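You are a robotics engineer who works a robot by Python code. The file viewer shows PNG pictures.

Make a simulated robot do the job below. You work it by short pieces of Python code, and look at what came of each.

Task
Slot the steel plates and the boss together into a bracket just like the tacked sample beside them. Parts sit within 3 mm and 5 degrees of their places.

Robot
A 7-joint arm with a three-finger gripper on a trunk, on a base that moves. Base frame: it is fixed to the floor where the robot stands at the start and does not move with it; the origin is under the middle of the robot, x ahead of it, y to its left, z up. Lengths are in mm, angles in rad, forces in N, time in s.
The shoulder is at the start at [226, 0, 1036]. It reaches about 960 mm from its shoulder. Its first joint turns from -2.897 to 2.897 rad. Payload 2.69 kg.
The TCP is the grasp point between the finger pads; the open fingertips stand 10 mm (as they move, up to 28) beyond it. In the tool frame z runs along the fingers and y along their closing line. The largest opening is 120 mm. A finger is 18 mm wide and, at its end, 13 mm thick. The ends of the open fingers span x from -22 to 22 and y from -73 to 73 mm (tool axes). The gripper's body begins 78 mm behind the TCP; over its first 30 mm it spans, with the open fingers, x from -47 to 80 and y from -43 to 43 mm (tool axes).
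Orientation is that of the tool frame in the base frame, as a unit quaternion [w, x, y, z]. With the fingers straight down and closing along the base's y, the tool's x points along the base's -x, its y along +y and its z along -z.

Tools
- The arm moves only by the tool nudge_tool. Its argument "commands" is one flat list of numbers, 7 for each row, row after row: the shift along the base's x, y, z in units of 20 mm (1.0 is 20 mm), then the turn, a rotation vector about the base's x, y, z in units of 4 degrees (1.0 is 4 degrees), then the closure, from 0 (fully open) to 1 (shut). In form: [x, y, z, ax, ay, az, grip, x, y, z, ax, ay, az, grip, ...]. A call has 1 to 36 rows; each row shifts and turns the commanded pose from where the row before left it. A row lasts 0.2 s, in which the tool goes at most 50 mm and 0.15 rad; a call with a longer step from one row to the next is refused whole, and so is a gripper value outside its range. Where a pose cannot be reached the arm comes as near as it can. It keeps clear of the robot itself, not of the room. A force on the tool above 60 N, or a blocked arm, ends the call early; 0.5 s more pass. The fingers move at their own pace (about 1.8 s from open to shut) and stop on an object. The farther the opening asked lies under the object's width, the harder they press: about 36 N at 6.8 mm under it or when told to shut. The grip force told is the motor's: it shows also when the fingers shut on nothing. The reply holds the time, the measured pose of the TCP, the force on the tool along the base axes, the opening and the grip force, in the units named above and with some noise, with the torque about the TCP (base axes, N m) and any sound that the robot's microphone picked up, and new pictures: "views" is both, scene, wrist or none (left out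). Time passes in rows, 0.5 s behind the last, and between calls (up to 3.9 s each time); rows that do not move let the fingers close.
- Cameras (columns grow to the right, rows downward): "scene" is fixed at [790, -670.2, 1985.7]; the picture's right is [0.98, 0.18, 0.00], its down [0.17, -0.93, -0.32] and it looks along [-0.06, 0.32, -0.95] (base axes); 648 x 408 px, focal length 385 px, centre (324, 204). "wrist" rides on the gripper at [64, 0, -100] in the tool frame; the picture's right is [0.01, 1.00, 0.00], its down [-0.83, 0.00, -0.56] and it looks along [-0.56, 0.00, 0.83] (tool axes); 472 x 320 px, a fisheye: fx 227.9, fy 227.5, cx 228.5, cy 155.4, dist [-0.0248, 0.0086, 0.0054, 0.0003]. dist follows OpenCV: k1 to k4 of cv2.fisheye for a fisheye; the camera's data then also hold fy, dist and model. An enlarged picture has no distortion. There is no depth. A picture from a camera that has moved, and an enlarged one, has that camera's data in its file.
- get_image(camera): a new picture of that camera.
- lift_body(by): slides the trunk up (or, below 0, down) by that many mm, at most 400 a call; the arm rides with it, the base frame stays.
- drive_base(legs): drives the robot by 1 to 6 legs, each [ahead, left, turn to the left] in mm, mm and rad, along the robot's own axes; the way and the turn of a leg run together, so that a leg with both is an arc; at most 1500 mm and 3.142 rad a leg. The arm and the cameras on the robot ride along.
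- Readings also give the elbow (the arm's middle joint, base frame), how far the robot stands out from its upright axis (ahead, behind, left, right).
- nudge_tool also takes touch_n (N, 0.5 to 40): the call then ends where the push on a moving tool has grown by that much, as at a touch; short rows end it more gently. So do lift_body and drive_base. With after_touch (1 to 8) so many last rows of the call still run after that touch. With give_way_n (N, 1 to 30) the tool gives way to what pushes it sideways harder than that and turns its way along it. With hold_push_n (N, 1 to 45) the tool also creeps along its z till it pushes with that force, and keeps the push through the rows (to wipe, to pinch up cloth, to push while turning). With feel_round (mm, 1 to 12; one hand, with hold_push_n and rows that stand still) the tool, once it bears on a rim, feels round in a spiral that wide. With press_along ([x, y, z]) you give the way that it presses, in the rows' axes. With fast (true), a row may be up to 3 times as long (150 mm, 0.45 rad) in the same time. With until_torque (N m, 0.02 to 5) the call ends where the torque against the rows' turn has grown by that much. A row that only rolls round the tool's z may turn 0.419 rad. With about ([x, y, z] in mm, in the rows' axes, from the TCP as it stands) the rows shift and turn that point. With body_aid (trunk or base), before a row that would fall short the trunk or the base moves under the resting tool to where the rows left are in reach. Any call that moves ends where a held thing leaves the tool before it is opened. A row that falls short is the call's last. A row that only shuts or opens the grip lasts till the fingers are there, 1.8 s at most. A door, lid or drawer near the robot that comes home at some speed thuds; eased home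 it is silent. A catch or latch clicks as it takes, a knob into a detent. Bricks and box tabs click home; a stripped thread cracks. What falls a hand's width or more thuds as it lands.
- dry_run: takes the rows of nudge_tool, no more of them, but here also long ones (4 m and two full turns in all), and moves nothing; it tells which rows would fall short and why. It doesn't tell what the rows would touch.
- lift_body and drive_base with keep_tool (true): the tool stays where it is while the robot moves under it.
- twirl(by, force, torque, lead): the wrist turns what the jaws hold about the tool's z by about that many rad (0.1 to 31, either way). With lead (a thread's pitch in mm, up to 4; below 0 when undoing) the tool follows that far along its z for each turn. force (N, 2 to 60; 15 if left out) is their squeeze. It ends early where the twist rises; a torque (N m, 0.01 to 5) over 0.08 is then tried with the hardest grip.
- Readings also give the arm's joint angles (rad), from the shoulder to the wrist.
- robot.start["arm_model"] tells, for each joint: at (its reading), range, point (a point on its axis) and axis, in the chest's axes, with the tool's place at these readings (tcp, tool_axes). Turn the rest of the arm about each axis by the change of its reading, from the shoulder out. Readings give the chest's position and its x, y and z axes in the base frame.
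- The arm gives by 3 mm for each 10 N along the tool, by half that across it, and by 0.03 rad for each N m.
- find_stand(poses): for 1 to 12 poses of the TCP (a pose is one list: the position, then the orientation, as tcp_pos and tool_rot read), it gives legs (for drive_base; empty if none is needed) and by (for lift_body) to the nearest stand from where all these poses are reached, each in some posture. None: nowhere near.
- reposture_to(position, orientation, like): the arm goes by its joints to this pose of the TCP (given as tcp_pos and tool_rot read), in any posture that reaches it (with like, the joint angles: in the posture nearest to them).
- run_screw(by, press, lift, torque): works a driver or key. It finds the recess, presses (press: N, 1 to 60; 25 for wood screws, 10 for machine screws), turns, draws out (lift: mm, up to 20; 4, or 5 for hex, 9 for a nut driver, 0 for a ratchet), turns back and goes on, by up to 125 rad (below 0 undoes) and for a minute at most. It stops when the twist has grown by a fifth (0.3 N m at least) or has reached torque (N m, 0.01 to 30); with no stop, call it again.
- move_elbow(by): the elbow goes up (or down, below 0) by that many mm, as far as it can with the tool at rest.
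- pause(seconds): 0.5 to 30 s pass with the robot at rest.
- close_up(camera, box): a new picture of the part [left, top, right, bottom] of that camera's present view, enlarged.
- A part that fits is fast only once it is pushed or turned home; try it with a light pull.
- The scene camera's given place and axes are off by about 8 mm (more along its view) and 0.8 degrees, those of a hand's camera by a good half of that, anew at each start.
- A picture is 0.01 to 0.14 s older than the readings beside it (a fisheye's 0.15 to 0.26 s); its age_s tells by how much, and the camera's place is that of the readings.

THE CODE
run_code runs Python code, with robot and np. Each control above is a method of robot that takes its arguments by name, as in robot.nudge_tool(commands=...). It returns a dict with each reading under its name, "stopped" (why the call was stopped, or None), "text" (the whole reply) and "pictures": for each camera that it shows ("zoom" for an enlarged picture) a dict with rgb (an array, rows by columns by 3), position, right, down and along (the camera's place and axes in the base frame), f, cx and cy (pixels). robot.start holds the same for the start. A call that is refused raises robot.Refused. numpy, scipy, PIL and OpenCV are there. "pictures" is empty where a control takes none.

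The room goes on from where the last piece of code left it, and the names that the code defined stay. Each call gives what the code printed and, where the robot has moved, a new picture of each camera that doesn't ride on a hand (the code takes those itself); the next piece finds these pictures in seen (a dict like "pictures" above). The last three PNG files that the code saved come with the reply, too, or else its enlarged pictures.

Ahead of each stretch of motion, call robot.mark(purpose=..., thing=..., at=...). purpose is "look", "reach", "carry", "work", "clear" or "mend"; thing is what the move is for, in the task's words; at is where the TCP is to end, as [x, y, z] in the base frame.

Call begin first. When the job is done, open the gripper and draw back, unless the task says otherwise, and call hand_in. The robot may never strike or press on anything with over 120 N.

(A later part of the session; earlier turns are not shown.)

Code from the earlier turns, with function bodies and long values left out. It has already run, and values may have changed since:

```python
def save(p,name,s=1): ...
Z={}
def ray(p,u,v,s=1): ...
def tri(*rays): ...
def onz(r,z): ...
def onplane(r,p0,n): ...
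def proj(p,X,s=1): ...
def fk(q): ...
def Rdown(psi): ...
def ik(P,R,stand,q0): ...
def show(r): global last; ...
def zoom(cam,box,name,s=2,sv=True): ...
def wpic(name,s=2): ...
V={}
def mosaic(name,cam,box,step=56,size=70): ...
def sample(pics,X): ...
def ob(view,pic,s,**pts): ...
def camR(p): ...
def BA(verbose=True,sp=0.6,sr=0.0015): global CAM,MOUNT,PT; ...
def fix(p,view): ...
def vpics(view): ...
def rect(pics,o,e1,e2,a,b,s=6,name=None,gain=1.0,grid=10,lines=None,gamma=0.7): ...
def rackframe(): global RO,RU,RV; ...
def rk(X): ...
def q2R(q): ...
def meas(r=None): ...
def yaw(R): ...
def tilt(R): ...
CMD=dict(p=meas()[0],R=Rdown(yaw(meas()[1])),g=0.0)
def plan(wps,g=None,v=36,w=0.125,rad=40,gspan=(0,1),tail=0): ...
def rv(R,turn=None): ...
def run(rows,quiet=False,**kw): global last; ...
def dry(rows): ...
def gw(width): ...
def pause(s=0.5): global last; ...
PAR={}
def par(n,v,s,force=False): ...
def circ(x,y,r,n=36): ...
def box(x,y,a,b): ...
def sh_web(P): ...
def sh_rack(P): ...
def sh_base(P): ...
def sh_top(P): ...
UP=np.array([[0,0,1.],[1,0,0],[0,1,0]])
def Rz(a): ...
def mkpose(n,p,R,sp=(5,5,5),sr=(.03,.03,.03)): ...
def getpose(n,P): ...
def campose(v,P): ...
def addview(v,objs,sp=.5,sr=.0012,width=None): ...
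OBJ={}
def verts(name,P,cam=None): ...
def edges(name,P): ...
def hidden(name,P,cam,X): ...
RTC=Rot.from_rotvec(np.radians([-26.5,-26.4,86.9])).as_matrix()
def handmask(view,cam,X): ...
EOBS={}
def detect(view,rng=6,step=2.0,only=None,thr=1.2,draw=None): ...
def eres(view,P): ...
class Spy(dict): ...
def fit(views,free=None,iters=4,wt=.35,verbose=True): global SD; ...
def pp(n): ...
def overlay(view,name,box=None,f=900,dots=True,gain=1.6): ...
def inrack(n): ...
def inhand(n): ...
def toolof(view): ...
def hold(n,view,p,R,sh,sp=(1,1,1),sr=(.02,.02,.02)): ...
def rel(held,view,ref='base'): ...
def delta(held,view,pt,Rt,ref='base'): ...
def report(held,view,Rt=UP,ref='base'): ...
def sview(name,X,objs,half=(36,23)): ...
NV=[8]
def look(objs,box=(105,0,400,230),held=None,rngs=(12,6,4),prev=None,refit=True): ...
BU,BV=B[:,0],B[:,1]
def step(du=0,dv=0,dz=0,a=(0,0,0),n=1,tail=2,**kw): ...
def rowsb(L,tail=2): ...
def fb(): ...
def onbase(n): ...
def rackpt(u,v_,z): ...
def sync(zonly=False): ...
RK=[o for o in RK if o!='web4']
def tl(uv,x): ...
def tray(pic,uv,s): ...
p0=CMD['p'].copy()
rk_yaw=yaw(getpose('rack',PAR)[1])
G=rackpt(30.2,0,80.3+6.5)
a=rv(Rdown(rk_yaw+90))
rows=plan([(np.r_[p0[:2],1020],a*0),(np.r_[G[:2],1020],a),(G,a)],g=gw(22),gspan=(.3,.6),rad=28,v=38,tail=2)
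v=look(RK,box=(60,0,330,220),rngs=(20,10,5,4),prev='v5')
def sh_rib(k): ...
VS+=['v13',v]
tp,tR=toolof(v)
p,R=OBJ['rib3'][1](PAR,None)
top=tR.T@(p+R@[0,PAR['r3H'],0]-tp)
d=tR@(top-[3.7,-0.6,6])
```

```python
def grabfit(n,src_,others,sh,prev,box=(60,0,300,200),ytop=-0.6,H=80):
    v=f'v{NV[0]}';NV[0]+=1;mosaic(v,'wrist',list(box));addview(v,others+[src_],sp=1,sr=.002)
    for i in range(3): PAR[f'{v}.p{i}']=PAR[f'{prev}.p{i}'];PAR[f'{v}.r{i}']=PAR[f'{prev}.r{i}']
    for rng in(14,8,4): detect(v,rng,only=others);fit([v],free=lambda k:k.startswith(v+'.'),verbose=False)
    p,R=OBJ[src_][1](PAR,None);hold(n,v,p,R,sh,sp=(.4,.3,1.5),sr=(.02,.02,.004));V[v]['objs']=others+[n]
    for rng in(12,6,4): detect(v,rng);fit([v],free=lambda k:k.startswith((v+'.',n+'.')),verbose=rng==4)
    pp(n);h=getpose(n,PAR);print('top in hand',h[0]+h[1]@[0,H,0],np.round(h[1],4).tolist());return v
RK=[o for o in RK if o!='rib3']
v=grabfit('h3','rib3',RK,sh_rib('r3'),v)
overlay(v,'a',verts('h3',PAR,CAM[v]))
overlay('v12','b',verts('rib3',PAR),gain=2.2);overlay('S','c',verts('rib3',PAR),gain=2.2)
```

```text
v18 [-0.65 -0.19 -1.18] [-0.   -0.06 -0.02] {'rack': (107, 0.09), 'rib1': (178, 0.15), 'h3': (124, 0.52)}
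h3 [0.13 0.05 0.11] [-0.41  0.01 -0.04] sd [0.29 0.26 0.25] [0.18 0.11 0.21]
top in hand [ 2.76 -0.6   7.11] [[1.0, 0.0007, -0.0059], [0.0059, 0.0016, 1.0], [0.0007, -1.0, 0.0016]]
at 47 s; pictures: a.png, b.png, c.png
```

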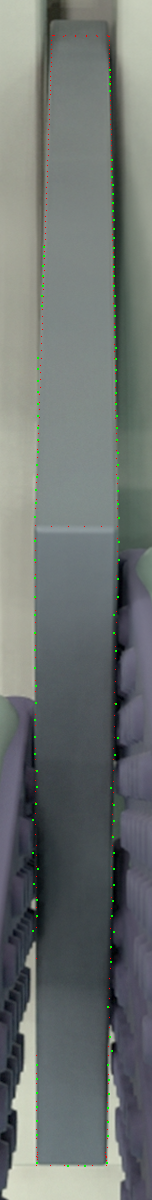

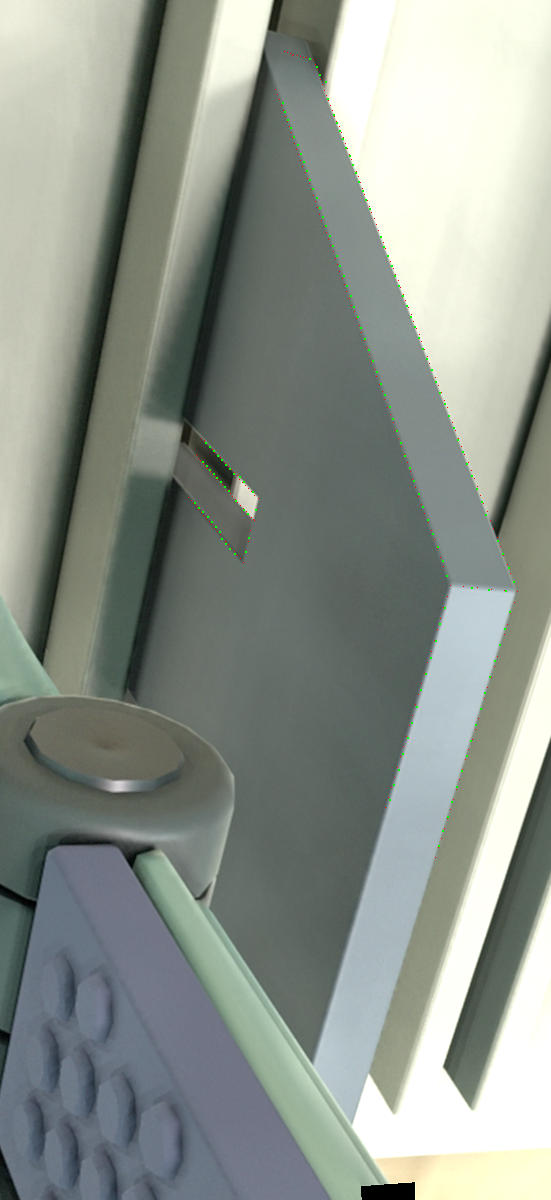

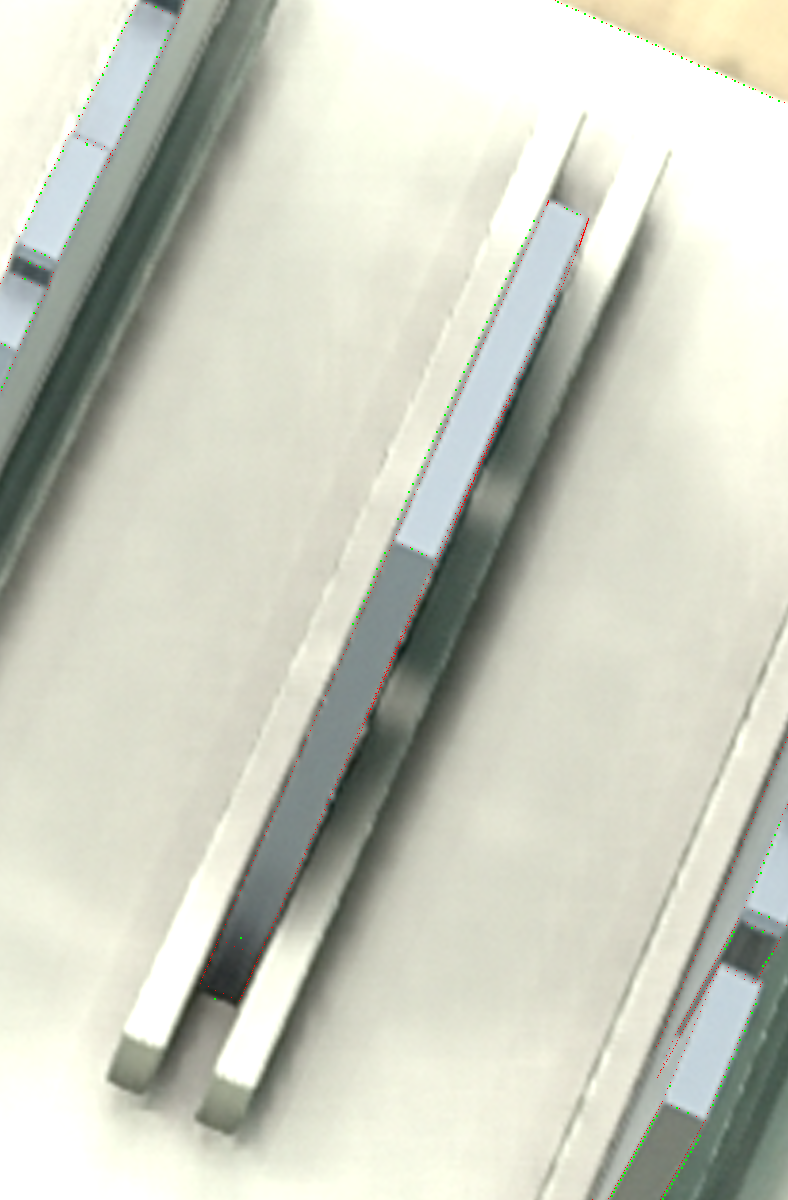

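```python
for k,lo in(('r1',12.4),('r3',12.3)): par(k+'L',62,.3,True);par(k+'lo',lo,.5,True)
RIBP=np.array([[-1,0,0],[0,0,1],[0,1,0.]]).T
d,a=delta('h3',v,[0,65,87],RIBP);print(d,a)
sync();p0=CMD['p'].copy();tgt=p0+d
robot.mark(purpose='carry',thing='tall cross rib plate',at=[float(tgt[0]),float(tgt[1]),float(tgt[2]-72)])
rows=plan([(np.r_[p0[:2],1025],a*0),(np.r_[p0[:2]+.55*d[:2],1072],a*.55),(np.r_[tgt[:2],1075],a),(tgt,a)],rad=30,v=34,w=.13,tail=2)
print(len(rows));dry(rows)
print(np.round(np.cumsum(rows[:,:6]*[20,20,20,4,4,4],0)[[0,1,2,3,4,5,-9,-8,-7,-6,-5,-4,-3]]+np.r_[p0,0,0,0],1))
r=run(rows);fb()
v=look(['h3','base','W1','W2'],held='h3',prev='v14',box=(150,0,390,200),rngs=(20,12,6,4));p,R=report('h3',v,RIBP);pp('h3')
wpic('w19');overlay(v,'a',np.vstack([verts('base',PAR),verts('W1',PAR),verts('h3',PAR,CAM[v])]))
```

```text
[-207.42 -510.8    91.38] [-0.22  0.43 98.88]
23
every row is in reach
[[ 925.5 -125.6  969.9    0.     0.     0. ]
 [ 925.5 -125.6  995.1   -0.     0.     0. ]
 [ 920.6 -137.7 1023.6   -0.     0.     2.3]
 [ 908.8 -166.8 1031.9   -0.     0.     8. ]
 [ 896.6 -196.8 1036.9   -0.     0.1   13.8]
 [ 884.4 -226.7 1041.9   -0.     0.1   19.6]
 [ 774.4 -497.8 1073.2   -0.2    0.3   72. ]
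 [ 762.1 -528.1 1073.6   -0.2    0.3   77.9]
 [ 749.7 -558.4 1074.    -0.2    0.4   83.8]
 [ 737.4 -588.8 1074.4   -0.2    0.4   89.7]
 [ 725.1 -619.1 1074.2   -0.2    0.4   95.5]
 [ 718.1 -636.4 1061.3   -0.2    0.4   98.9]
 [ 718.1 -636.4 1048.7   -0.2    0.4   98.9]]
stopped: None | rows 23 | t 52.0
 tcp [ 718.5 -637.2 1049.5] cmd [ 718.08 -636.4  1048.68] yaw 172.32 cmd 172.78 tilt [-0.33  0.25] [-0.09 -0.05]
 F [0.4, 0.3, -3.6] M [0.0, 0.05, 0.0] w 6.5 gf 35.8 q [-0.41, 2.026, 1.281, 1.728, -2.079, -1.749, -1.651]
  {'mean force': [0.4, 0.01, -3.47], "joints allow a turn about the tool's z of": [4.712, -1.396]}
 F(u,v,z) [ 0.4   0.06 -3.47] M [-0.01  0.05  0.  ]
v19 [ 0.84 -0.05 -1.2 ] [0.04 0.04 0.06] {'h3': (150, 0.29), 'base': (252, 0.31), 'W1': (262, 0.6), 'W2': (206, 0.72)}
v19 rel [ 1.92 63.72 87.46] rot(u,v,z) [-0.07  0.35 -0.52]
h3 [0.04 0.   0.33] [-0.62  0.01  0.01] sd [0.26 0.24 0.17] [0.12 0.11 0.17]
at 52 s; pictures: scene, w19.png, a.png
```

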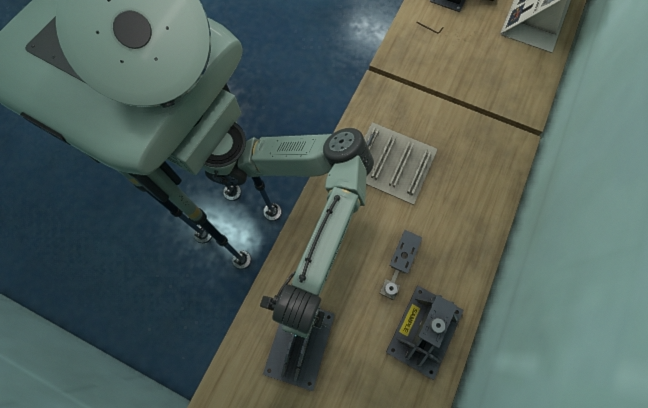

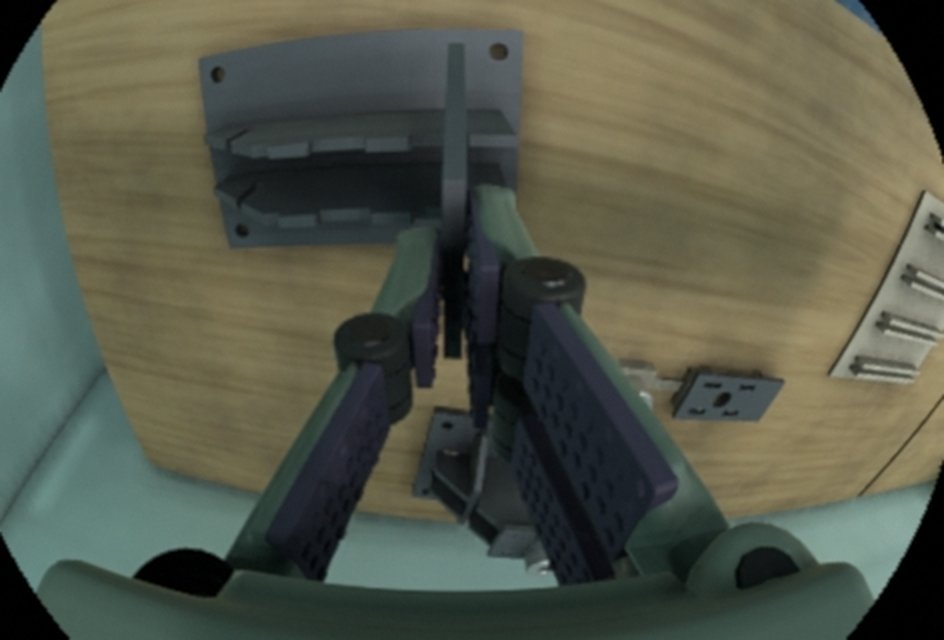

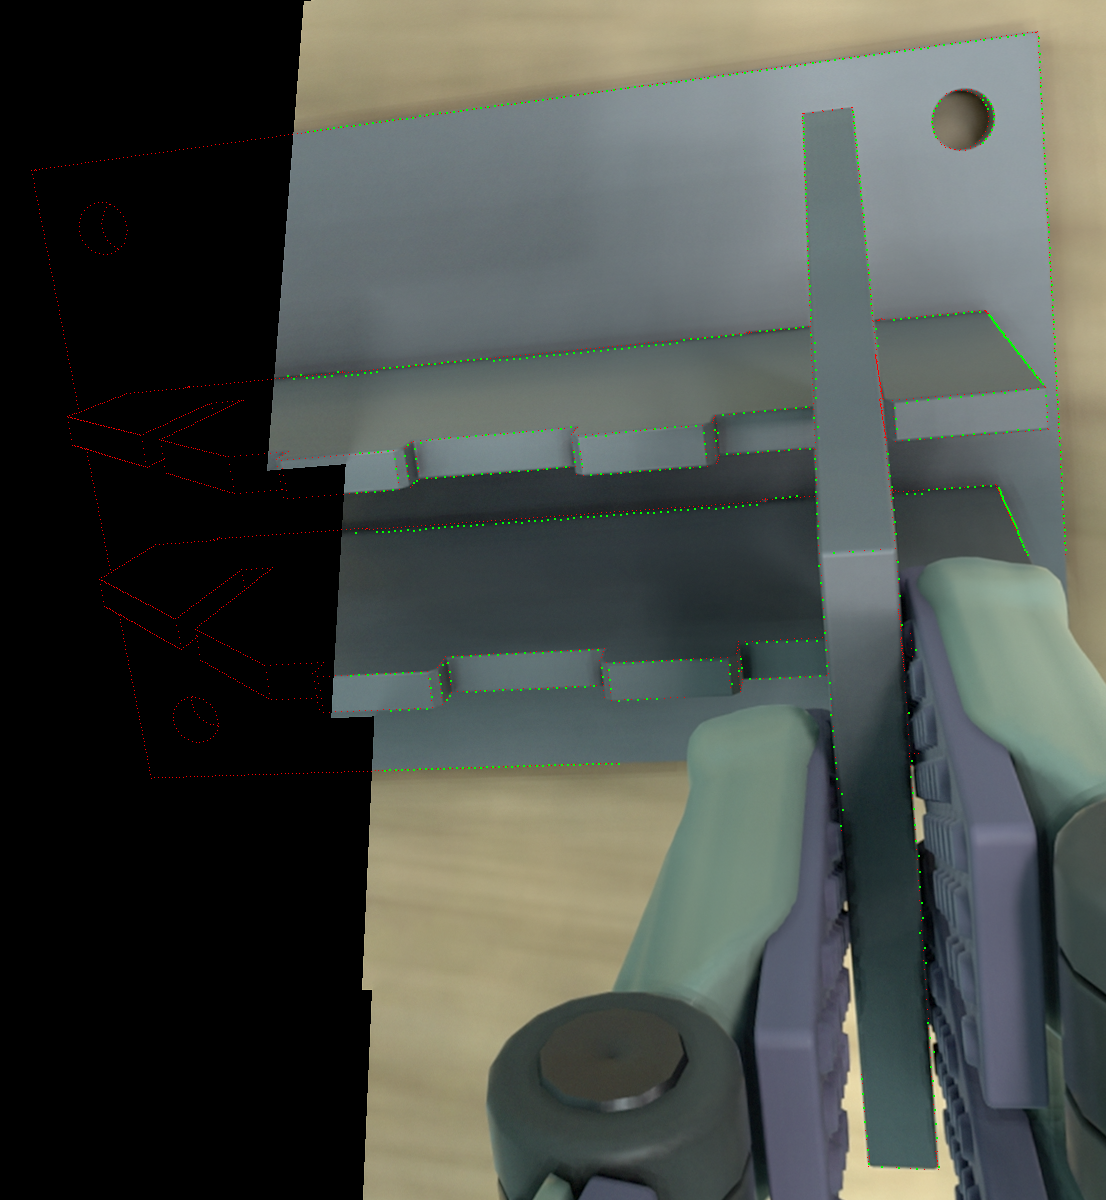

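```python
mosaic(v,'wrist',[95,10,165,130])
b,B=getpose('base',PAR)
sview('S19',b+B@[0,-45,30],['base','W1','W2'],half=(45,28))
for rng in(5,4):
    detect(v,rng);fit([v],free=lambda k:k.startswith((v+'.','h3.','W1.','W2.')),verbose=rng==4)
pp('W1');pp('W2');p,R=report('h3',v,RIBP)
d,a=delta('h3',v,[0,65,87],RIBP);print(d,a)
sync()
rows=[np.r_[d/20+[0,0,-1/20],a/4,1]]+[np.r_[0,0,dz/20,0,0,0,1] for dz in(-3,-4,-5,-8,-8,-8,-4)]+[np.r_[np.zeros(6),1]]*2
r=run(rows,touch_n=5);fb()
v=look(['h3','base','W1','W2'],held='h3',prev=v,box=(70,0,280,200),rngs=(14,6,4));p,R=report('h3',v,RIBP);pp('h3')
wpic('w20',1)
```

```text
v19 [ 0.71  0.15 -1.21] [-0.02  0.01  0.14] {'h3': (149, 0.24), 'base': (516, 0.3), 'W1': (437, 0.34), 'W2': (390, 0.4)}
W1 [-0.08  0.09 -0.26] [ 0.04  0.04 -0.02] sd [0.12 0.16 0.09] [0.11 0.05 0.09]
W2 [0.22 0.15 0.52] [-0.32 -0.02 -0.  ] sd [0.12 0.16 0.1 ] [0.11 0.06 0.08]
v19 rel [ 1.89 63.85 87.48] rot(u,v,z) [-0.09  0.31 -0.41]
[-2.22  1.3  -0.48] [ 0.05 -0.32  0.41]
stopped: None | rows 10 | t 54.5
 tcp [ 714.7 -635.  1009.2] cmd [ 716.28 -635.9  1008.02] yaw 172.78 cmd 172.73 tilt [-0.36 -0.21] [-0.28 -0.07]
 F [0.4, 0.2, -3.0] M [0.01, 0.03, -0.01] w 6.5 gf 35.7 q [-0.422, 1.976, 1.323, 1.813, -2.021, -1.689, -1.696]
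  {'mean force': [0.08, -0.5, -2.99], "joints allow a turn about the tool's z of": [4.712, -1.396]}
 F(u,v,z) [ 0.14 -0.49 -2.99] M [ 0.01  0.03 -0.01]
v20 [ 1.54 -0.57  0.03] [ 0.04  0.06 -0.04] {'h3': (155, 0.4), 'base': (482, 0.33), 'W1': (444, 0.34), 'W2': (292, 0.39)}
v20 rel [-0.65 65.15 46.27] rot(u,v,z) [ 0.11 -0.17  0.07]
h3 [0.   0.02 0.38] [-0.67  0.09  0.  ] sd [0.26 0.24 0.19] [0.14 0.11 0.17]
at 55 s; pictures: scene, w20.png
```

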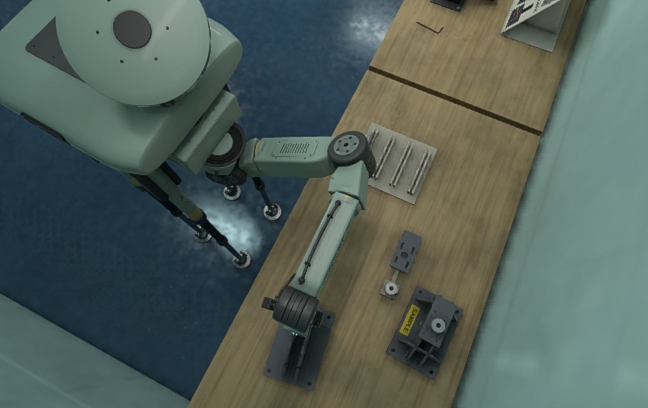

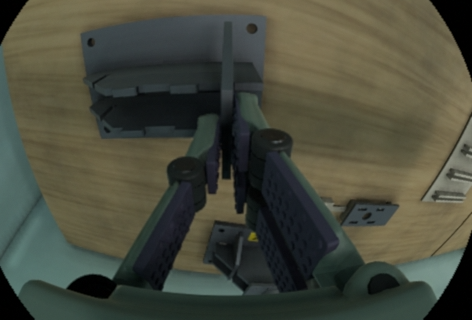

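```python
rows=rowsb([(0.6,0,-3),(0,0,-2.5),(0,0,-2.5),(0,0,-4),(0,0,-5),(0,0,-5),(0,0,-5),(0,0,-3),(0,0,-2)])
r=run(rows,touch_n=5);fb()
v=look(['h3','base','W1','W2'],held='h3',prev=v,box=(60,0,280,200),rngs=(14,6,4));p,R=report('h3',v,RIBP);pp('h3')
wpic('w21')
```

```text
stopped: None | rows 11 | t 56.9
 tcp [ 714.2 -635.6  977. ] cmd [ 716.87 -635.97  976.02] yaw 172.89 cmd 172.73 tilt [-0.14 -0.34] [-0.28 -0.07]
 F [1.9, -0.3, -2.2] M [0.01, -0.14, 0.02] w 6.5 gf 35.5 q [-0.428, 1.943, 1.372, 1.864, -1.976, -1.641, -1.716]
  {'mean force': [1.55, -0.45, -3.06], "joints allow a turn about the tool's z of": [4.712, -1.396]}
 F(u,v,z) [ 1.59 -0.25 -3.06] M [ 0.03 -0.14  0.02]
v21 [ 1.09 -0.72 -0.26] [0.05 0.14 0.09] {'h3': (139, 0.24), 'base': (367, 0.24), 'W1': (425, 0.37), 'W2': (232, 0.92)}
v21 rel [-0.53 65.18 14.42] rot(u,v,z) [ 0.2  -0.17  0.19]
h3 [0.02 0.03 0.38] [-0.69  0.15  0.01] sd [0.26 0.24 0.18] [0.13 0.1  0.17]
at 57 s; pictures: scene, w21.png
```

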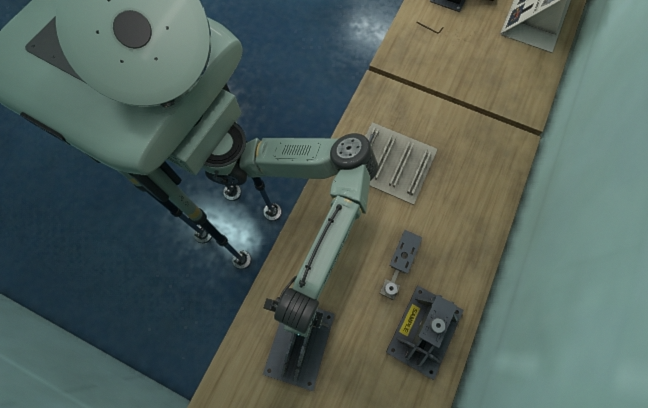

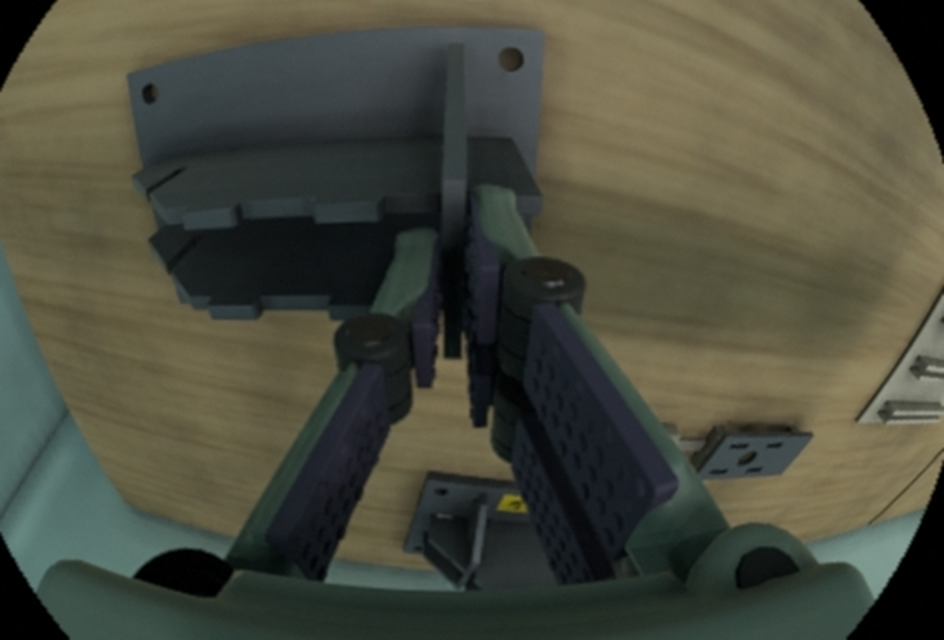

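```python
r=run(rowsb([(0.5,0,-1),(0,0,-1),(0,0,-0.8)]),touch_n=3);fb()
v=look(['h3','base','W1','W2'],held='h3',prev=v,box=(60,0,280,200),rngs=(10,6,4));p,R=report('h3',v,RIBP)
h=getpose('h3',PAR);print('top in hand',h[0]+h[1]@[0,80.2,0])
zoom('wrist',[195,65,285,155],'f1')
```

```text
stopped: stopped in row 3: the force on the tool changed by as much as was asked; the commanded pose now lies on the row's line, as far along as the tool got | rows 5 | t 58.0
 tcp [ 715.7 -636.5  976.7] cmd [ 717.37 -636.03  973.22] yaw 172.89 cmd 172.73 tilt [-0.36 -0.21] [-0.28 -0.07]
 F [-0.7, -0.5, -2.7] M [0.0, 0.02, -0.01] w 6.5 gf 35.7 q [-0.428, 1.939, 1.37, 1.861, -1.977, -1.642, -1.712]
  {"joints allow a turn about the tool's z of": [4.712, -1.396], 'stopped in row 3': "the force on the tool changed by as much as was asked; the commanded pose now lies on the row's line, as far along as the tool got"}
 F(u,v,z) [-0.63 -0.58 -2.7 ] M [-0.    0.02 -0.01]
v22 [ 0.16 -1.08  0.22] [0.13 0.14 0.05] {'h3': (139, 0.23), 'base': (367, 0.24), 'W1': (428, 0.34), 'W2': (235, 0.42)}
v22 rel [-0.29 65.2  14.28] rot(u,v,z) [ 0.19 -0.08  0.19]
top in hand [ 2.56 -0.72  6.95]
at 58 s; pictures: scene, f1.png
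```

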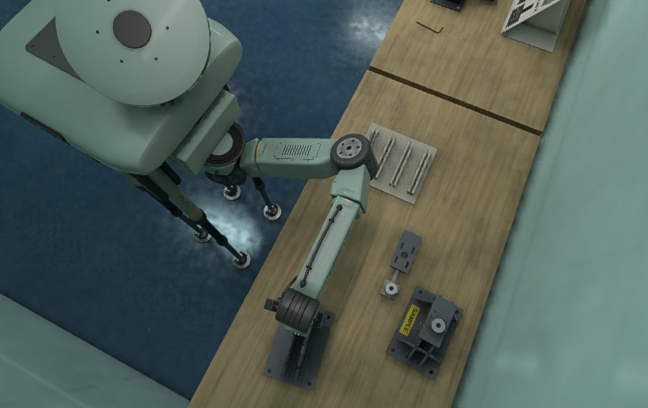

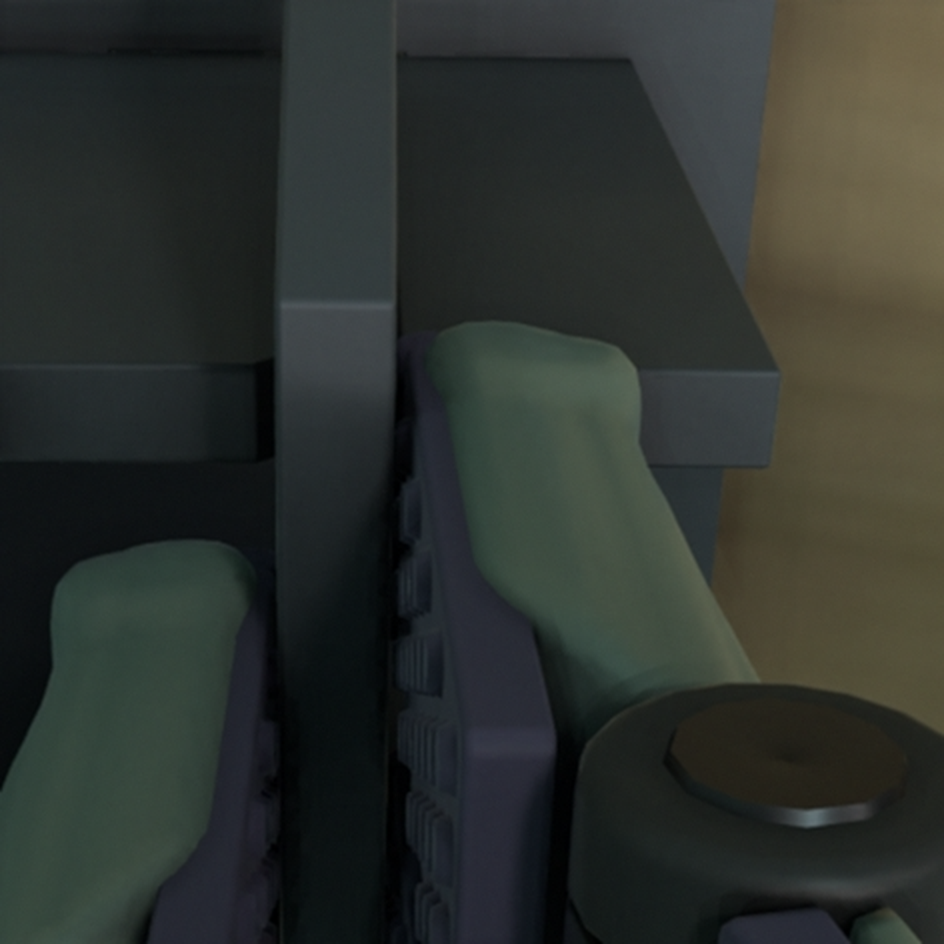

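```python
robot.mark(purpose='clear',thing='tall cross rib plate',at=[716,-636,1010])
r=run([[0,0,0.5/20,0,0,0,gw(12)],[0,0,0,0,0,0,gw(12)],[0,0,0,0,0,0,gw(12)]]);print([l for l in r['text'].split('\n') if 'sound' in l or 'hear' in l])
mkpose('R3',[0,65,0],RIBP,sp=(.5,5,.5),sr=(.02,.02,.02));OBJ['R3']=(sh_rib('r3'),onbase('R3'))
v=look(['R3','base','W1','W2'],held='R3',prev=v,box=(60,0,280,200),rngs=(10,8,4));pp('R3')
wpic('w23');overlay(v,'a',np.vstack([verts('R3',PAR),verts('W1',PAR)]),gain=2)
```

```text
stopped: None | rows 3 | t 59.0
 tcp [ 715.8 -635.5  977.8] cmd [ 717.37 -636.03  973.72] yaw 172.89 cmd 172.73 tilt [-0.36 -0.21] [-0.28 -0.07]
 F [-0.9, 0.2, -0.9] M [-0.01, 0.01, 0.01] w 12.0 gf 0.0 q [-0.429, 1.939, 1.368, 1.861, -1.977, -1.644, -1.71]
  {'mean force': [0.18, -0.02, 0.19], "joints allow a turn about the tool's z of": [4.712, -1.396]}
[]
v23 [-0.1  -2.01 -0.36] [-0.02  0.03  0.05] {'R3': (163, 0.44), 'base': (366, 0.26), 'W1': (432, 0.39), 'W2': (237, 0.51)}
R3 [-0.   -0.72 -0.15] [ 0.08  0.31 -0.2 ] sd [0.46 0.5  0.19] [0.14 0.12 0.3 ]
at 59 s; pictures: scene, w23.png, a.png
```

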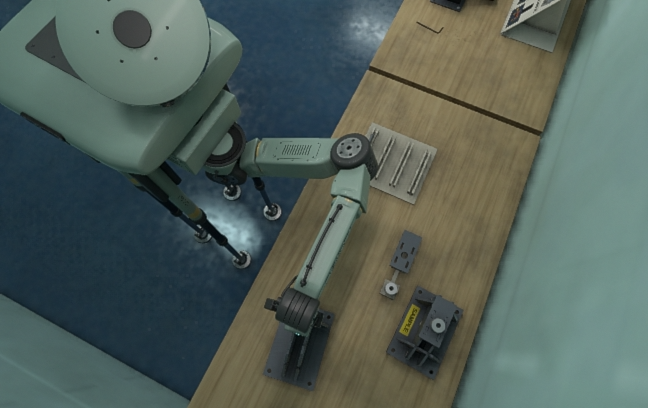

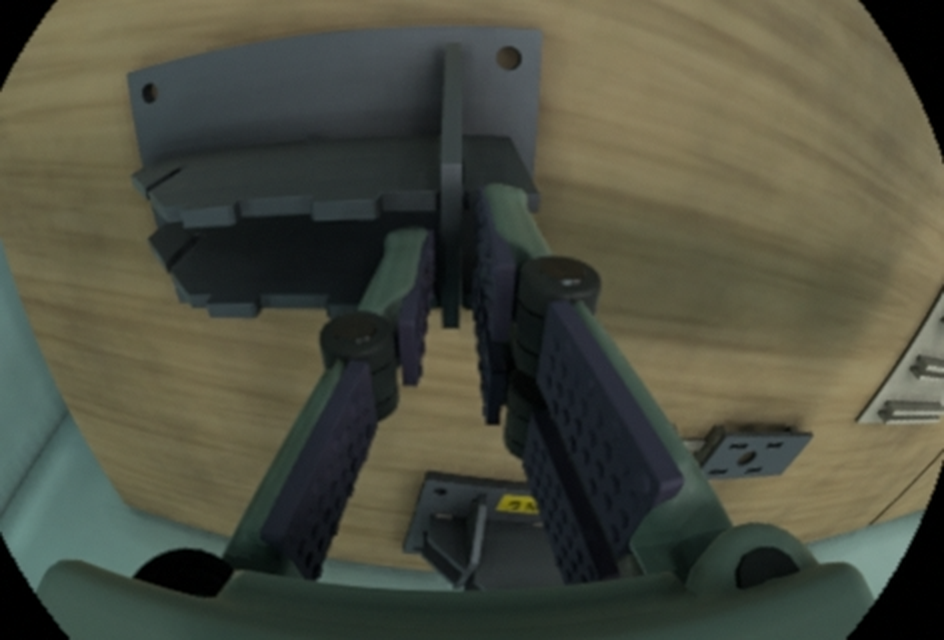

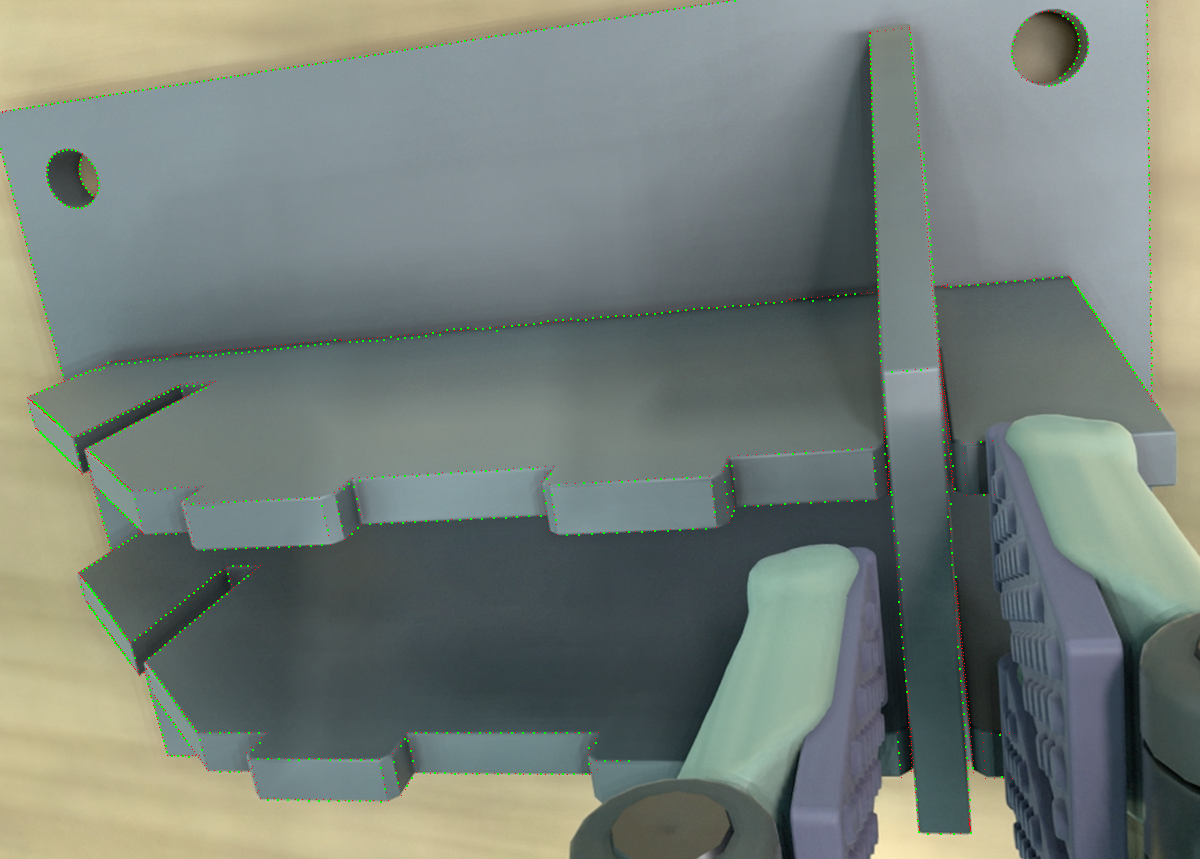

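```python
sync();p0=CMD['p'].copy()
G=rackpt(-90.6,0.5,50.4+11);a=rv(Rdown(rk_yaw+90));print(G,a)
robot.mark(purpose='reach',thing='low cross rib plate',at=[float(x) for x in G])
rows=plan([(np.r_[p0[:2],1012],a*0),(np.r_[G[:2],985],a),(G,a)],g=gw(22),gspan=(.3,.6),rad=24,v=38,w=.13,tail=2)
dry(rows)
r=run(rows)
wpic('w24')
v=look(RK,box=(150,0,420,200),rngs=(20,10,5,4),prev='v5')
tp,tR=toolof(v);p,R=OBJ['rib1'][1](PAR,None);top=tR.T@(p+R@[0,50.4,0]-tp);print(top,np.round(tR.T@R,4).tolist())
overlay(v,'a',verts('rib1',PAR).tolist()+verts('rack',PAR).tolist())
```

```text
[811.02 -91.05 931.77] [  0.44  -0.16 -98.88]
every row is in reach
stopped: None | rows 21 | t 63.5
 tcp [809.8 -93.9 929.7] cmd [811.02 -91.05 931.77] yaw 74.15 cmd 74.01 tilt [0.09 0.07] [-0. -0.]
 F [0.0, -0.3, 0.3] M [0.0, 0.01, 0.01] w 21.7 gf 0.1 q [-1.874, 1.787, 1.332, 2.066, -1.876, -1.674, 1.262]
  {'mean force': [-0.13, -0.37, -0.63], "joints allow a turn about the tool's z of": [1.745, -1.222]}
v24 [-1.6   0.85 -0.03] [-0.    0.05 -0.05] {'rack': (135, 0.12), 'rib1': (85, 0.44)}
[2.21 0.84 9.49] [[1.0, 0.0017, -0.0059], [0.0059, 0.0004, 1.0], [0.0017, -1.0, 0.0004]]
at 64 s; pictures: scene, w24.png, a.png
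```

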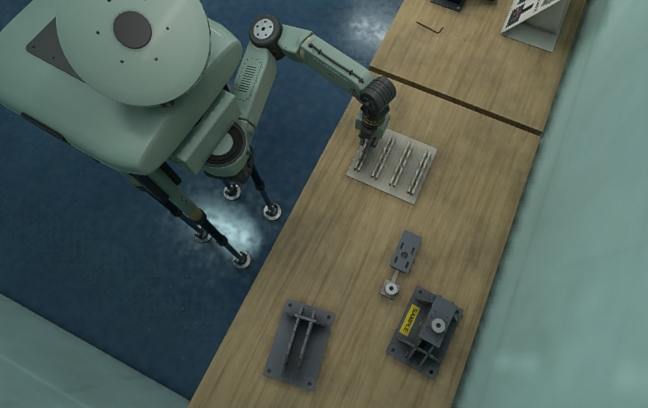

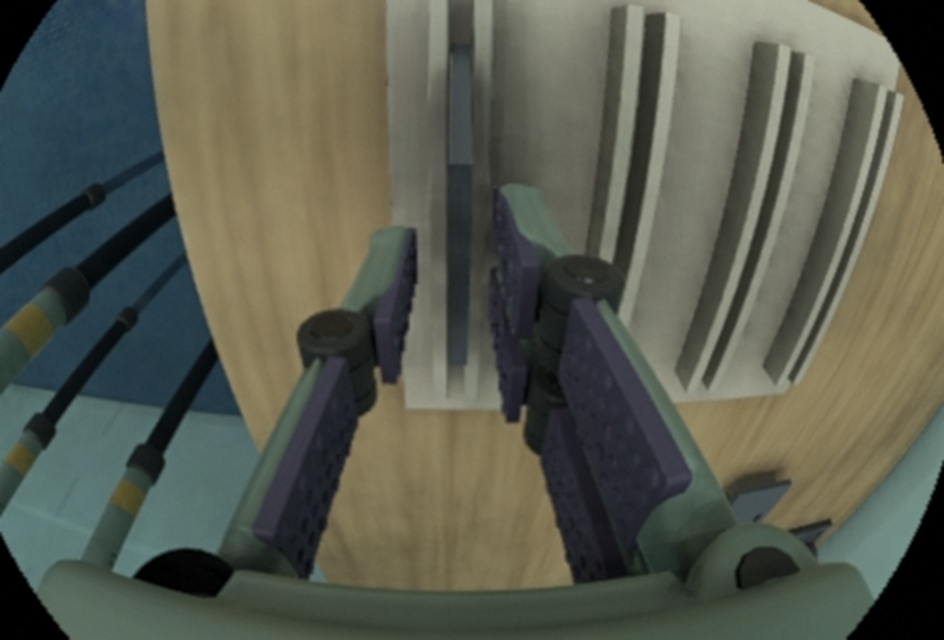

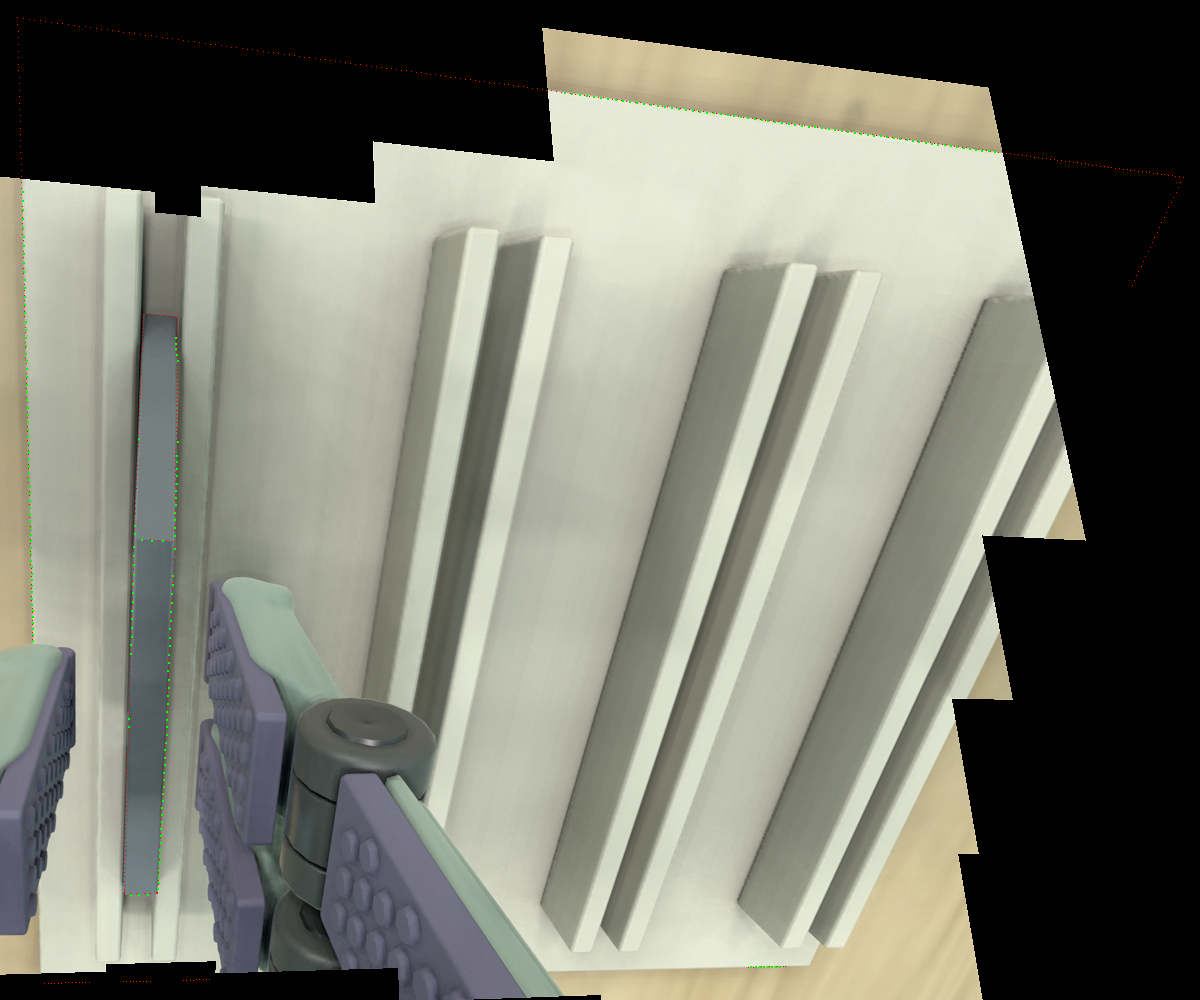

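```python
d=tR@(top-[3.7,-0.6,9]);print(d);sync()
r=run([np.r_[d/40,0,0,0,gw(18)],np.r_[d/40,0,0,0,gw(13)],[0,0,0,0,0,0,1],[0,0,0,0,0,0,1]])
RK=[o for o in RK if o!='rib1']
v=grabfit('h4','rib1',RK,sh_rib('r1'),v,box=(170,0,450,215),H=50.4)
overlay(v,'a',verts('h4',PAR,CAM[v]).tolist()+verts('rack',PAR).tolist())
RIBM=np.array([[1,0,0],[0,0,1],[0,-1,0.]]).T
d,a=delta('h4',v,[0,-55,67],RIBM);print(d,a)
sync();p0=CMD['p'].copy();tgt=p0+d
rows=plan([(np.r_[p0[:2],985],a*0),(np.r_[p0[:2]+.55*d[:2],1045],a*.55),(np.r_[tgt[:2],1048],a),(tgt,a)],rad=24,v=36,w=.13,tail=2)
print(len(rows));dry(rows)
print(np.round(np.cumsum(rows[:,:6]*[20,20,20,4,4,4],0)+np.r_[p0,0,0,0],1))
```

```text
[ 0.99 -1.83 -0.49]
stopped: None | rows 4 | t 65.0
 tcp [811.2 -94.2 930.9] cmd [810.79 -95.73 929.21] yaw 74.15 cmd 74.15 tilt [0.09 0.07] [0.09 0.07]
 F [-0.1, 0.1, 0.0] M [-0.01, -0.01, -0.01] w 5.8 gf 35.5 q [-1.868, 1.787, 1.333, 2.065, -1.874, -1.674, 1.258]
  {'mean force': [0.16, 0.63, 0.01], "joints allow a turn about the tool's z of": [1.745, -1.222]}
v25 [ 0.18  1.04 -0.34] [ 0.06 -0.04 -0.02] {'rack': (198, 0.06), 'h4': (95, 0.38)}
h4 [-0.11  0.08  0.46] [0.75 0.21 0.06] sd [0.17 0.28 0.28] [0.32 0.11 0.18]
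top in hand [ 3.82 -0.42  8.81] [[1.0, 0.0006, -0.0035], [0.0035, 0.014, 0.9999], [0.0007, -0.9999, 0.014]]
[-111.61 -659.4    71.34] [ -0.7   -0.4  -81.43]
25
every row is in reach
[[ 811.2  -94.2  944.6    0.     0.     0. ]
 [ 810.9  -95.7  971.7   -0.    -0.    -0.2]
 [ 806.3 -123.3  989.8   -0.    -0.    -3.6]
 [ 800.4 -157.8  995.5   -0.1   -0.    -7.9]
 [ 794.6 -192.4 1001.2   -0.1   -0.1  -12.1]
 [ 788.7 -227.  1007.    -0.1   -0.1  -16.4]
 [ 782.9 -261.5 1012.7   -0.2   -0.1  -20.7]
 [ 777.  -296.1 1018.4   -0.2   -0.1  -24.9]
 [ 771.2 -330.7 1024.1   -0.3   -0.1  -29.2]
 [ 765.3 -365.3 1029.8   -0.3   -0.2  -33.5]
 [ 759.5 -399.8 1035.6   -0.3   -0.2  -37.7]
 [ 753.6 -434.4 1041.3   -0.4   -0.2  -42. ]
 [ 747.7 -469.2 1044.9   -0.4   -0.2  -46.3]
 [ 741.8 -504.3 1045.5   -0.4   -0.2  -50.6]
 [ 735.9 -539.3 1045.8   -0.5   -0.3  -55. ]
 [ 729.9 -574.3 1046.2   -0.5   -0.3  -59.3]
 [ 724.  -609.4 1046.5   -0.5   -0.3  -63.6]
 [ 718.1 -644.4 1046.9   -0.6   -0.3  -67.9]
 [ 712.1 -679.4 1047.2   -0.6   -0.4  -72.3]
 [ 706.2 -714.4 1047.6   -0.7   -0.4  -76.6]
 [ 700.5 -748.  1041.8   -0.7   -0.4  -80.7]
 [ 699.6 -753.6 1015.9   -0.7   -0.4  -81.4]
 [ 699.6 -753.6 1002.2   -0.7   -0.4  -81.4]
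 [ 699.6 -753.6 1002.2   -0.7   -0.4  -81.4]
 [ 699.6 -753.6 1002.2   -0.7   -0.4  -81.4]]
at 65 s; pictures: scene, a.png
```

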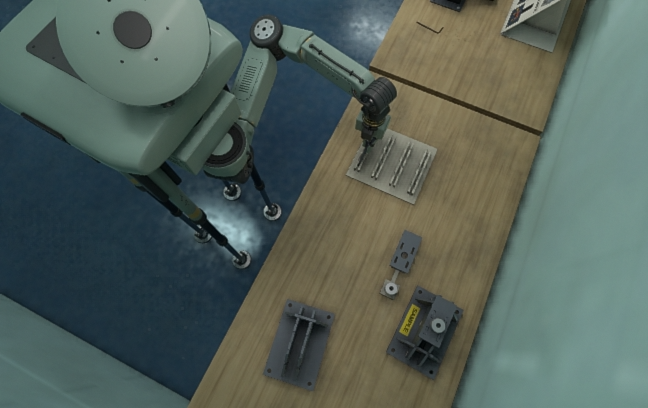

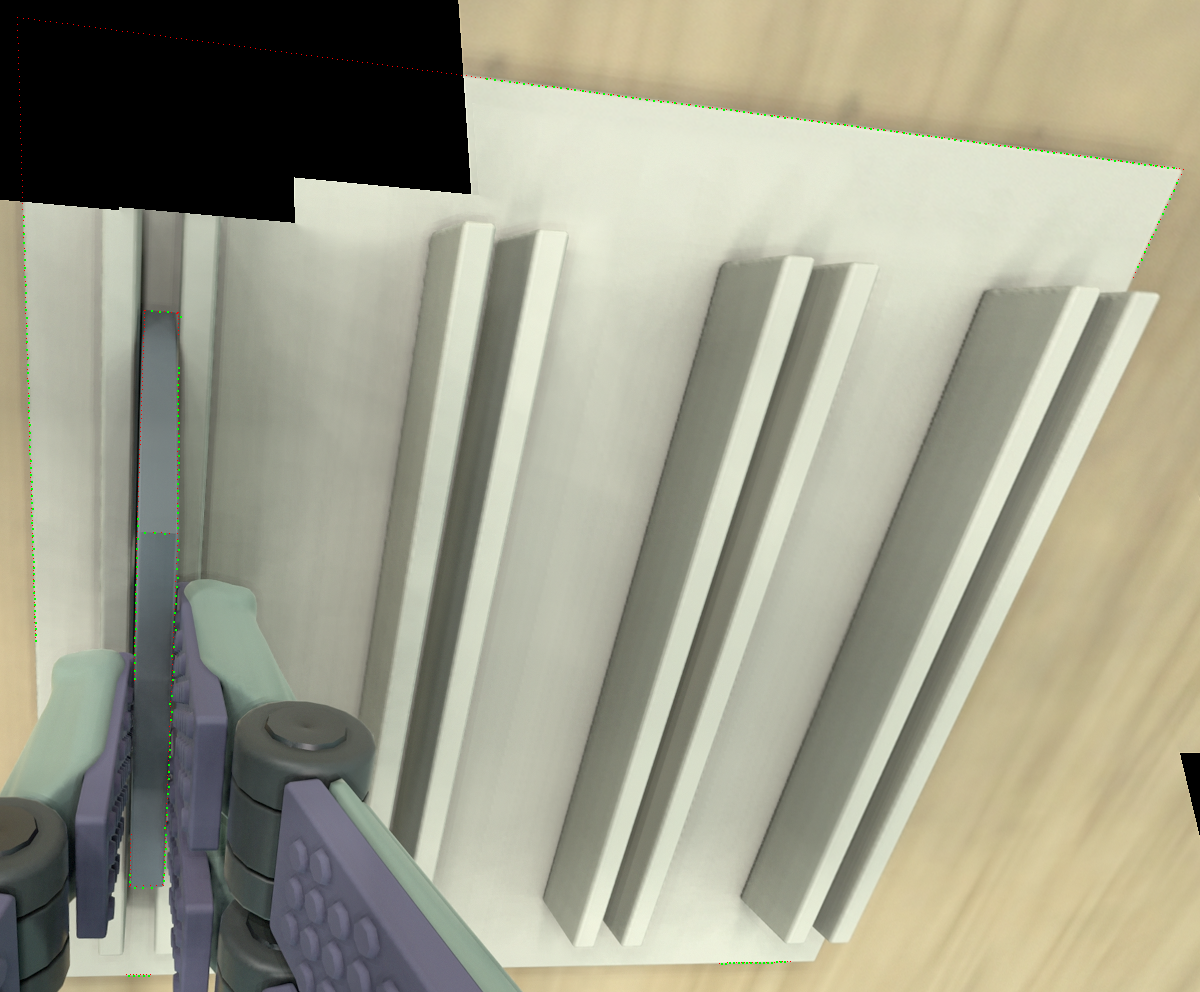

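```python
a=rv(Rdown(yaw(CMD['R'])+a[2]));tgt=tgt+0.7*BV+[0,0,1]
robot.mark(purpose='carry',thing='low cross rib plate',at=[float(tgt[0]),float(tgt[1]),float(tgt[2]-50)])
rows=plan([(np.r_[p0[:2],985],a*0),(np.r_[p0[:2]+.55*d[:2],1045],a*.55),(np.r_[tgt[:2],1048],a),(tgt,a)],rad=24,v=36,w=.13,tail=2)
r=run(rows);fb()
ASM=['base','W1','W2','R3']
v=look(['h4']+ASM,held='h4',prev='v14',box=(60,0,290,200),rngs=(20,12,6,4));p,R=report('h4',v,RIBM);pp('h4')
wpic('w26');overlay(v,'a',np.vstack([verts('base',PAR),verts('W1',PAR),verts('h4',PAR,CAM[v])]))
```

```text
stopped: None | rows 25 | t 70.1
 tcp [ 700.5 -750.7 1002.1] cmd [ 699.67 -752.91 1003.24] yaw -7.34 cmd -7.28 tilt [-0.21  0.24] [-0.  0.]
 F [-0.4, 0.4, -1.4] M [0.01, -0.02, -0.01] w 5.8 gf 36.0 q [-0.065, 1.929, 1.424, 1.473, -1.92, -1.737, 1.452]
  {'mean force': [0.2, -0.02, -2.72], "joints allow a turn about the tool's z of": [1.571, -4.538]}
 F(u,v,z) [ 0.2   0.01 -2.72] M [ 0.01 -0.02 -0.01]
v26 [ 1.17 -0.67  0.06] [-0.01  0.04 -0.07] {'h4': (126, 0.89), 'base': (393, 0.75), 'W1': (211, 0.68), 'W2': (397, 1.03), 'R3': (271, 0.6)}
v26 rel [ -0.23 -50.72  67.98] rot(u,v,z) [ 0.57  0.17 -0.1 ]
h4 [-0.13  0.29  0.23] [0.98 0.2  0.04] sd [0.22 0.24 0.2 ] [0.22 0.09 0.19]
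at 70 s; pictures: scene, w26.png, a.png
```

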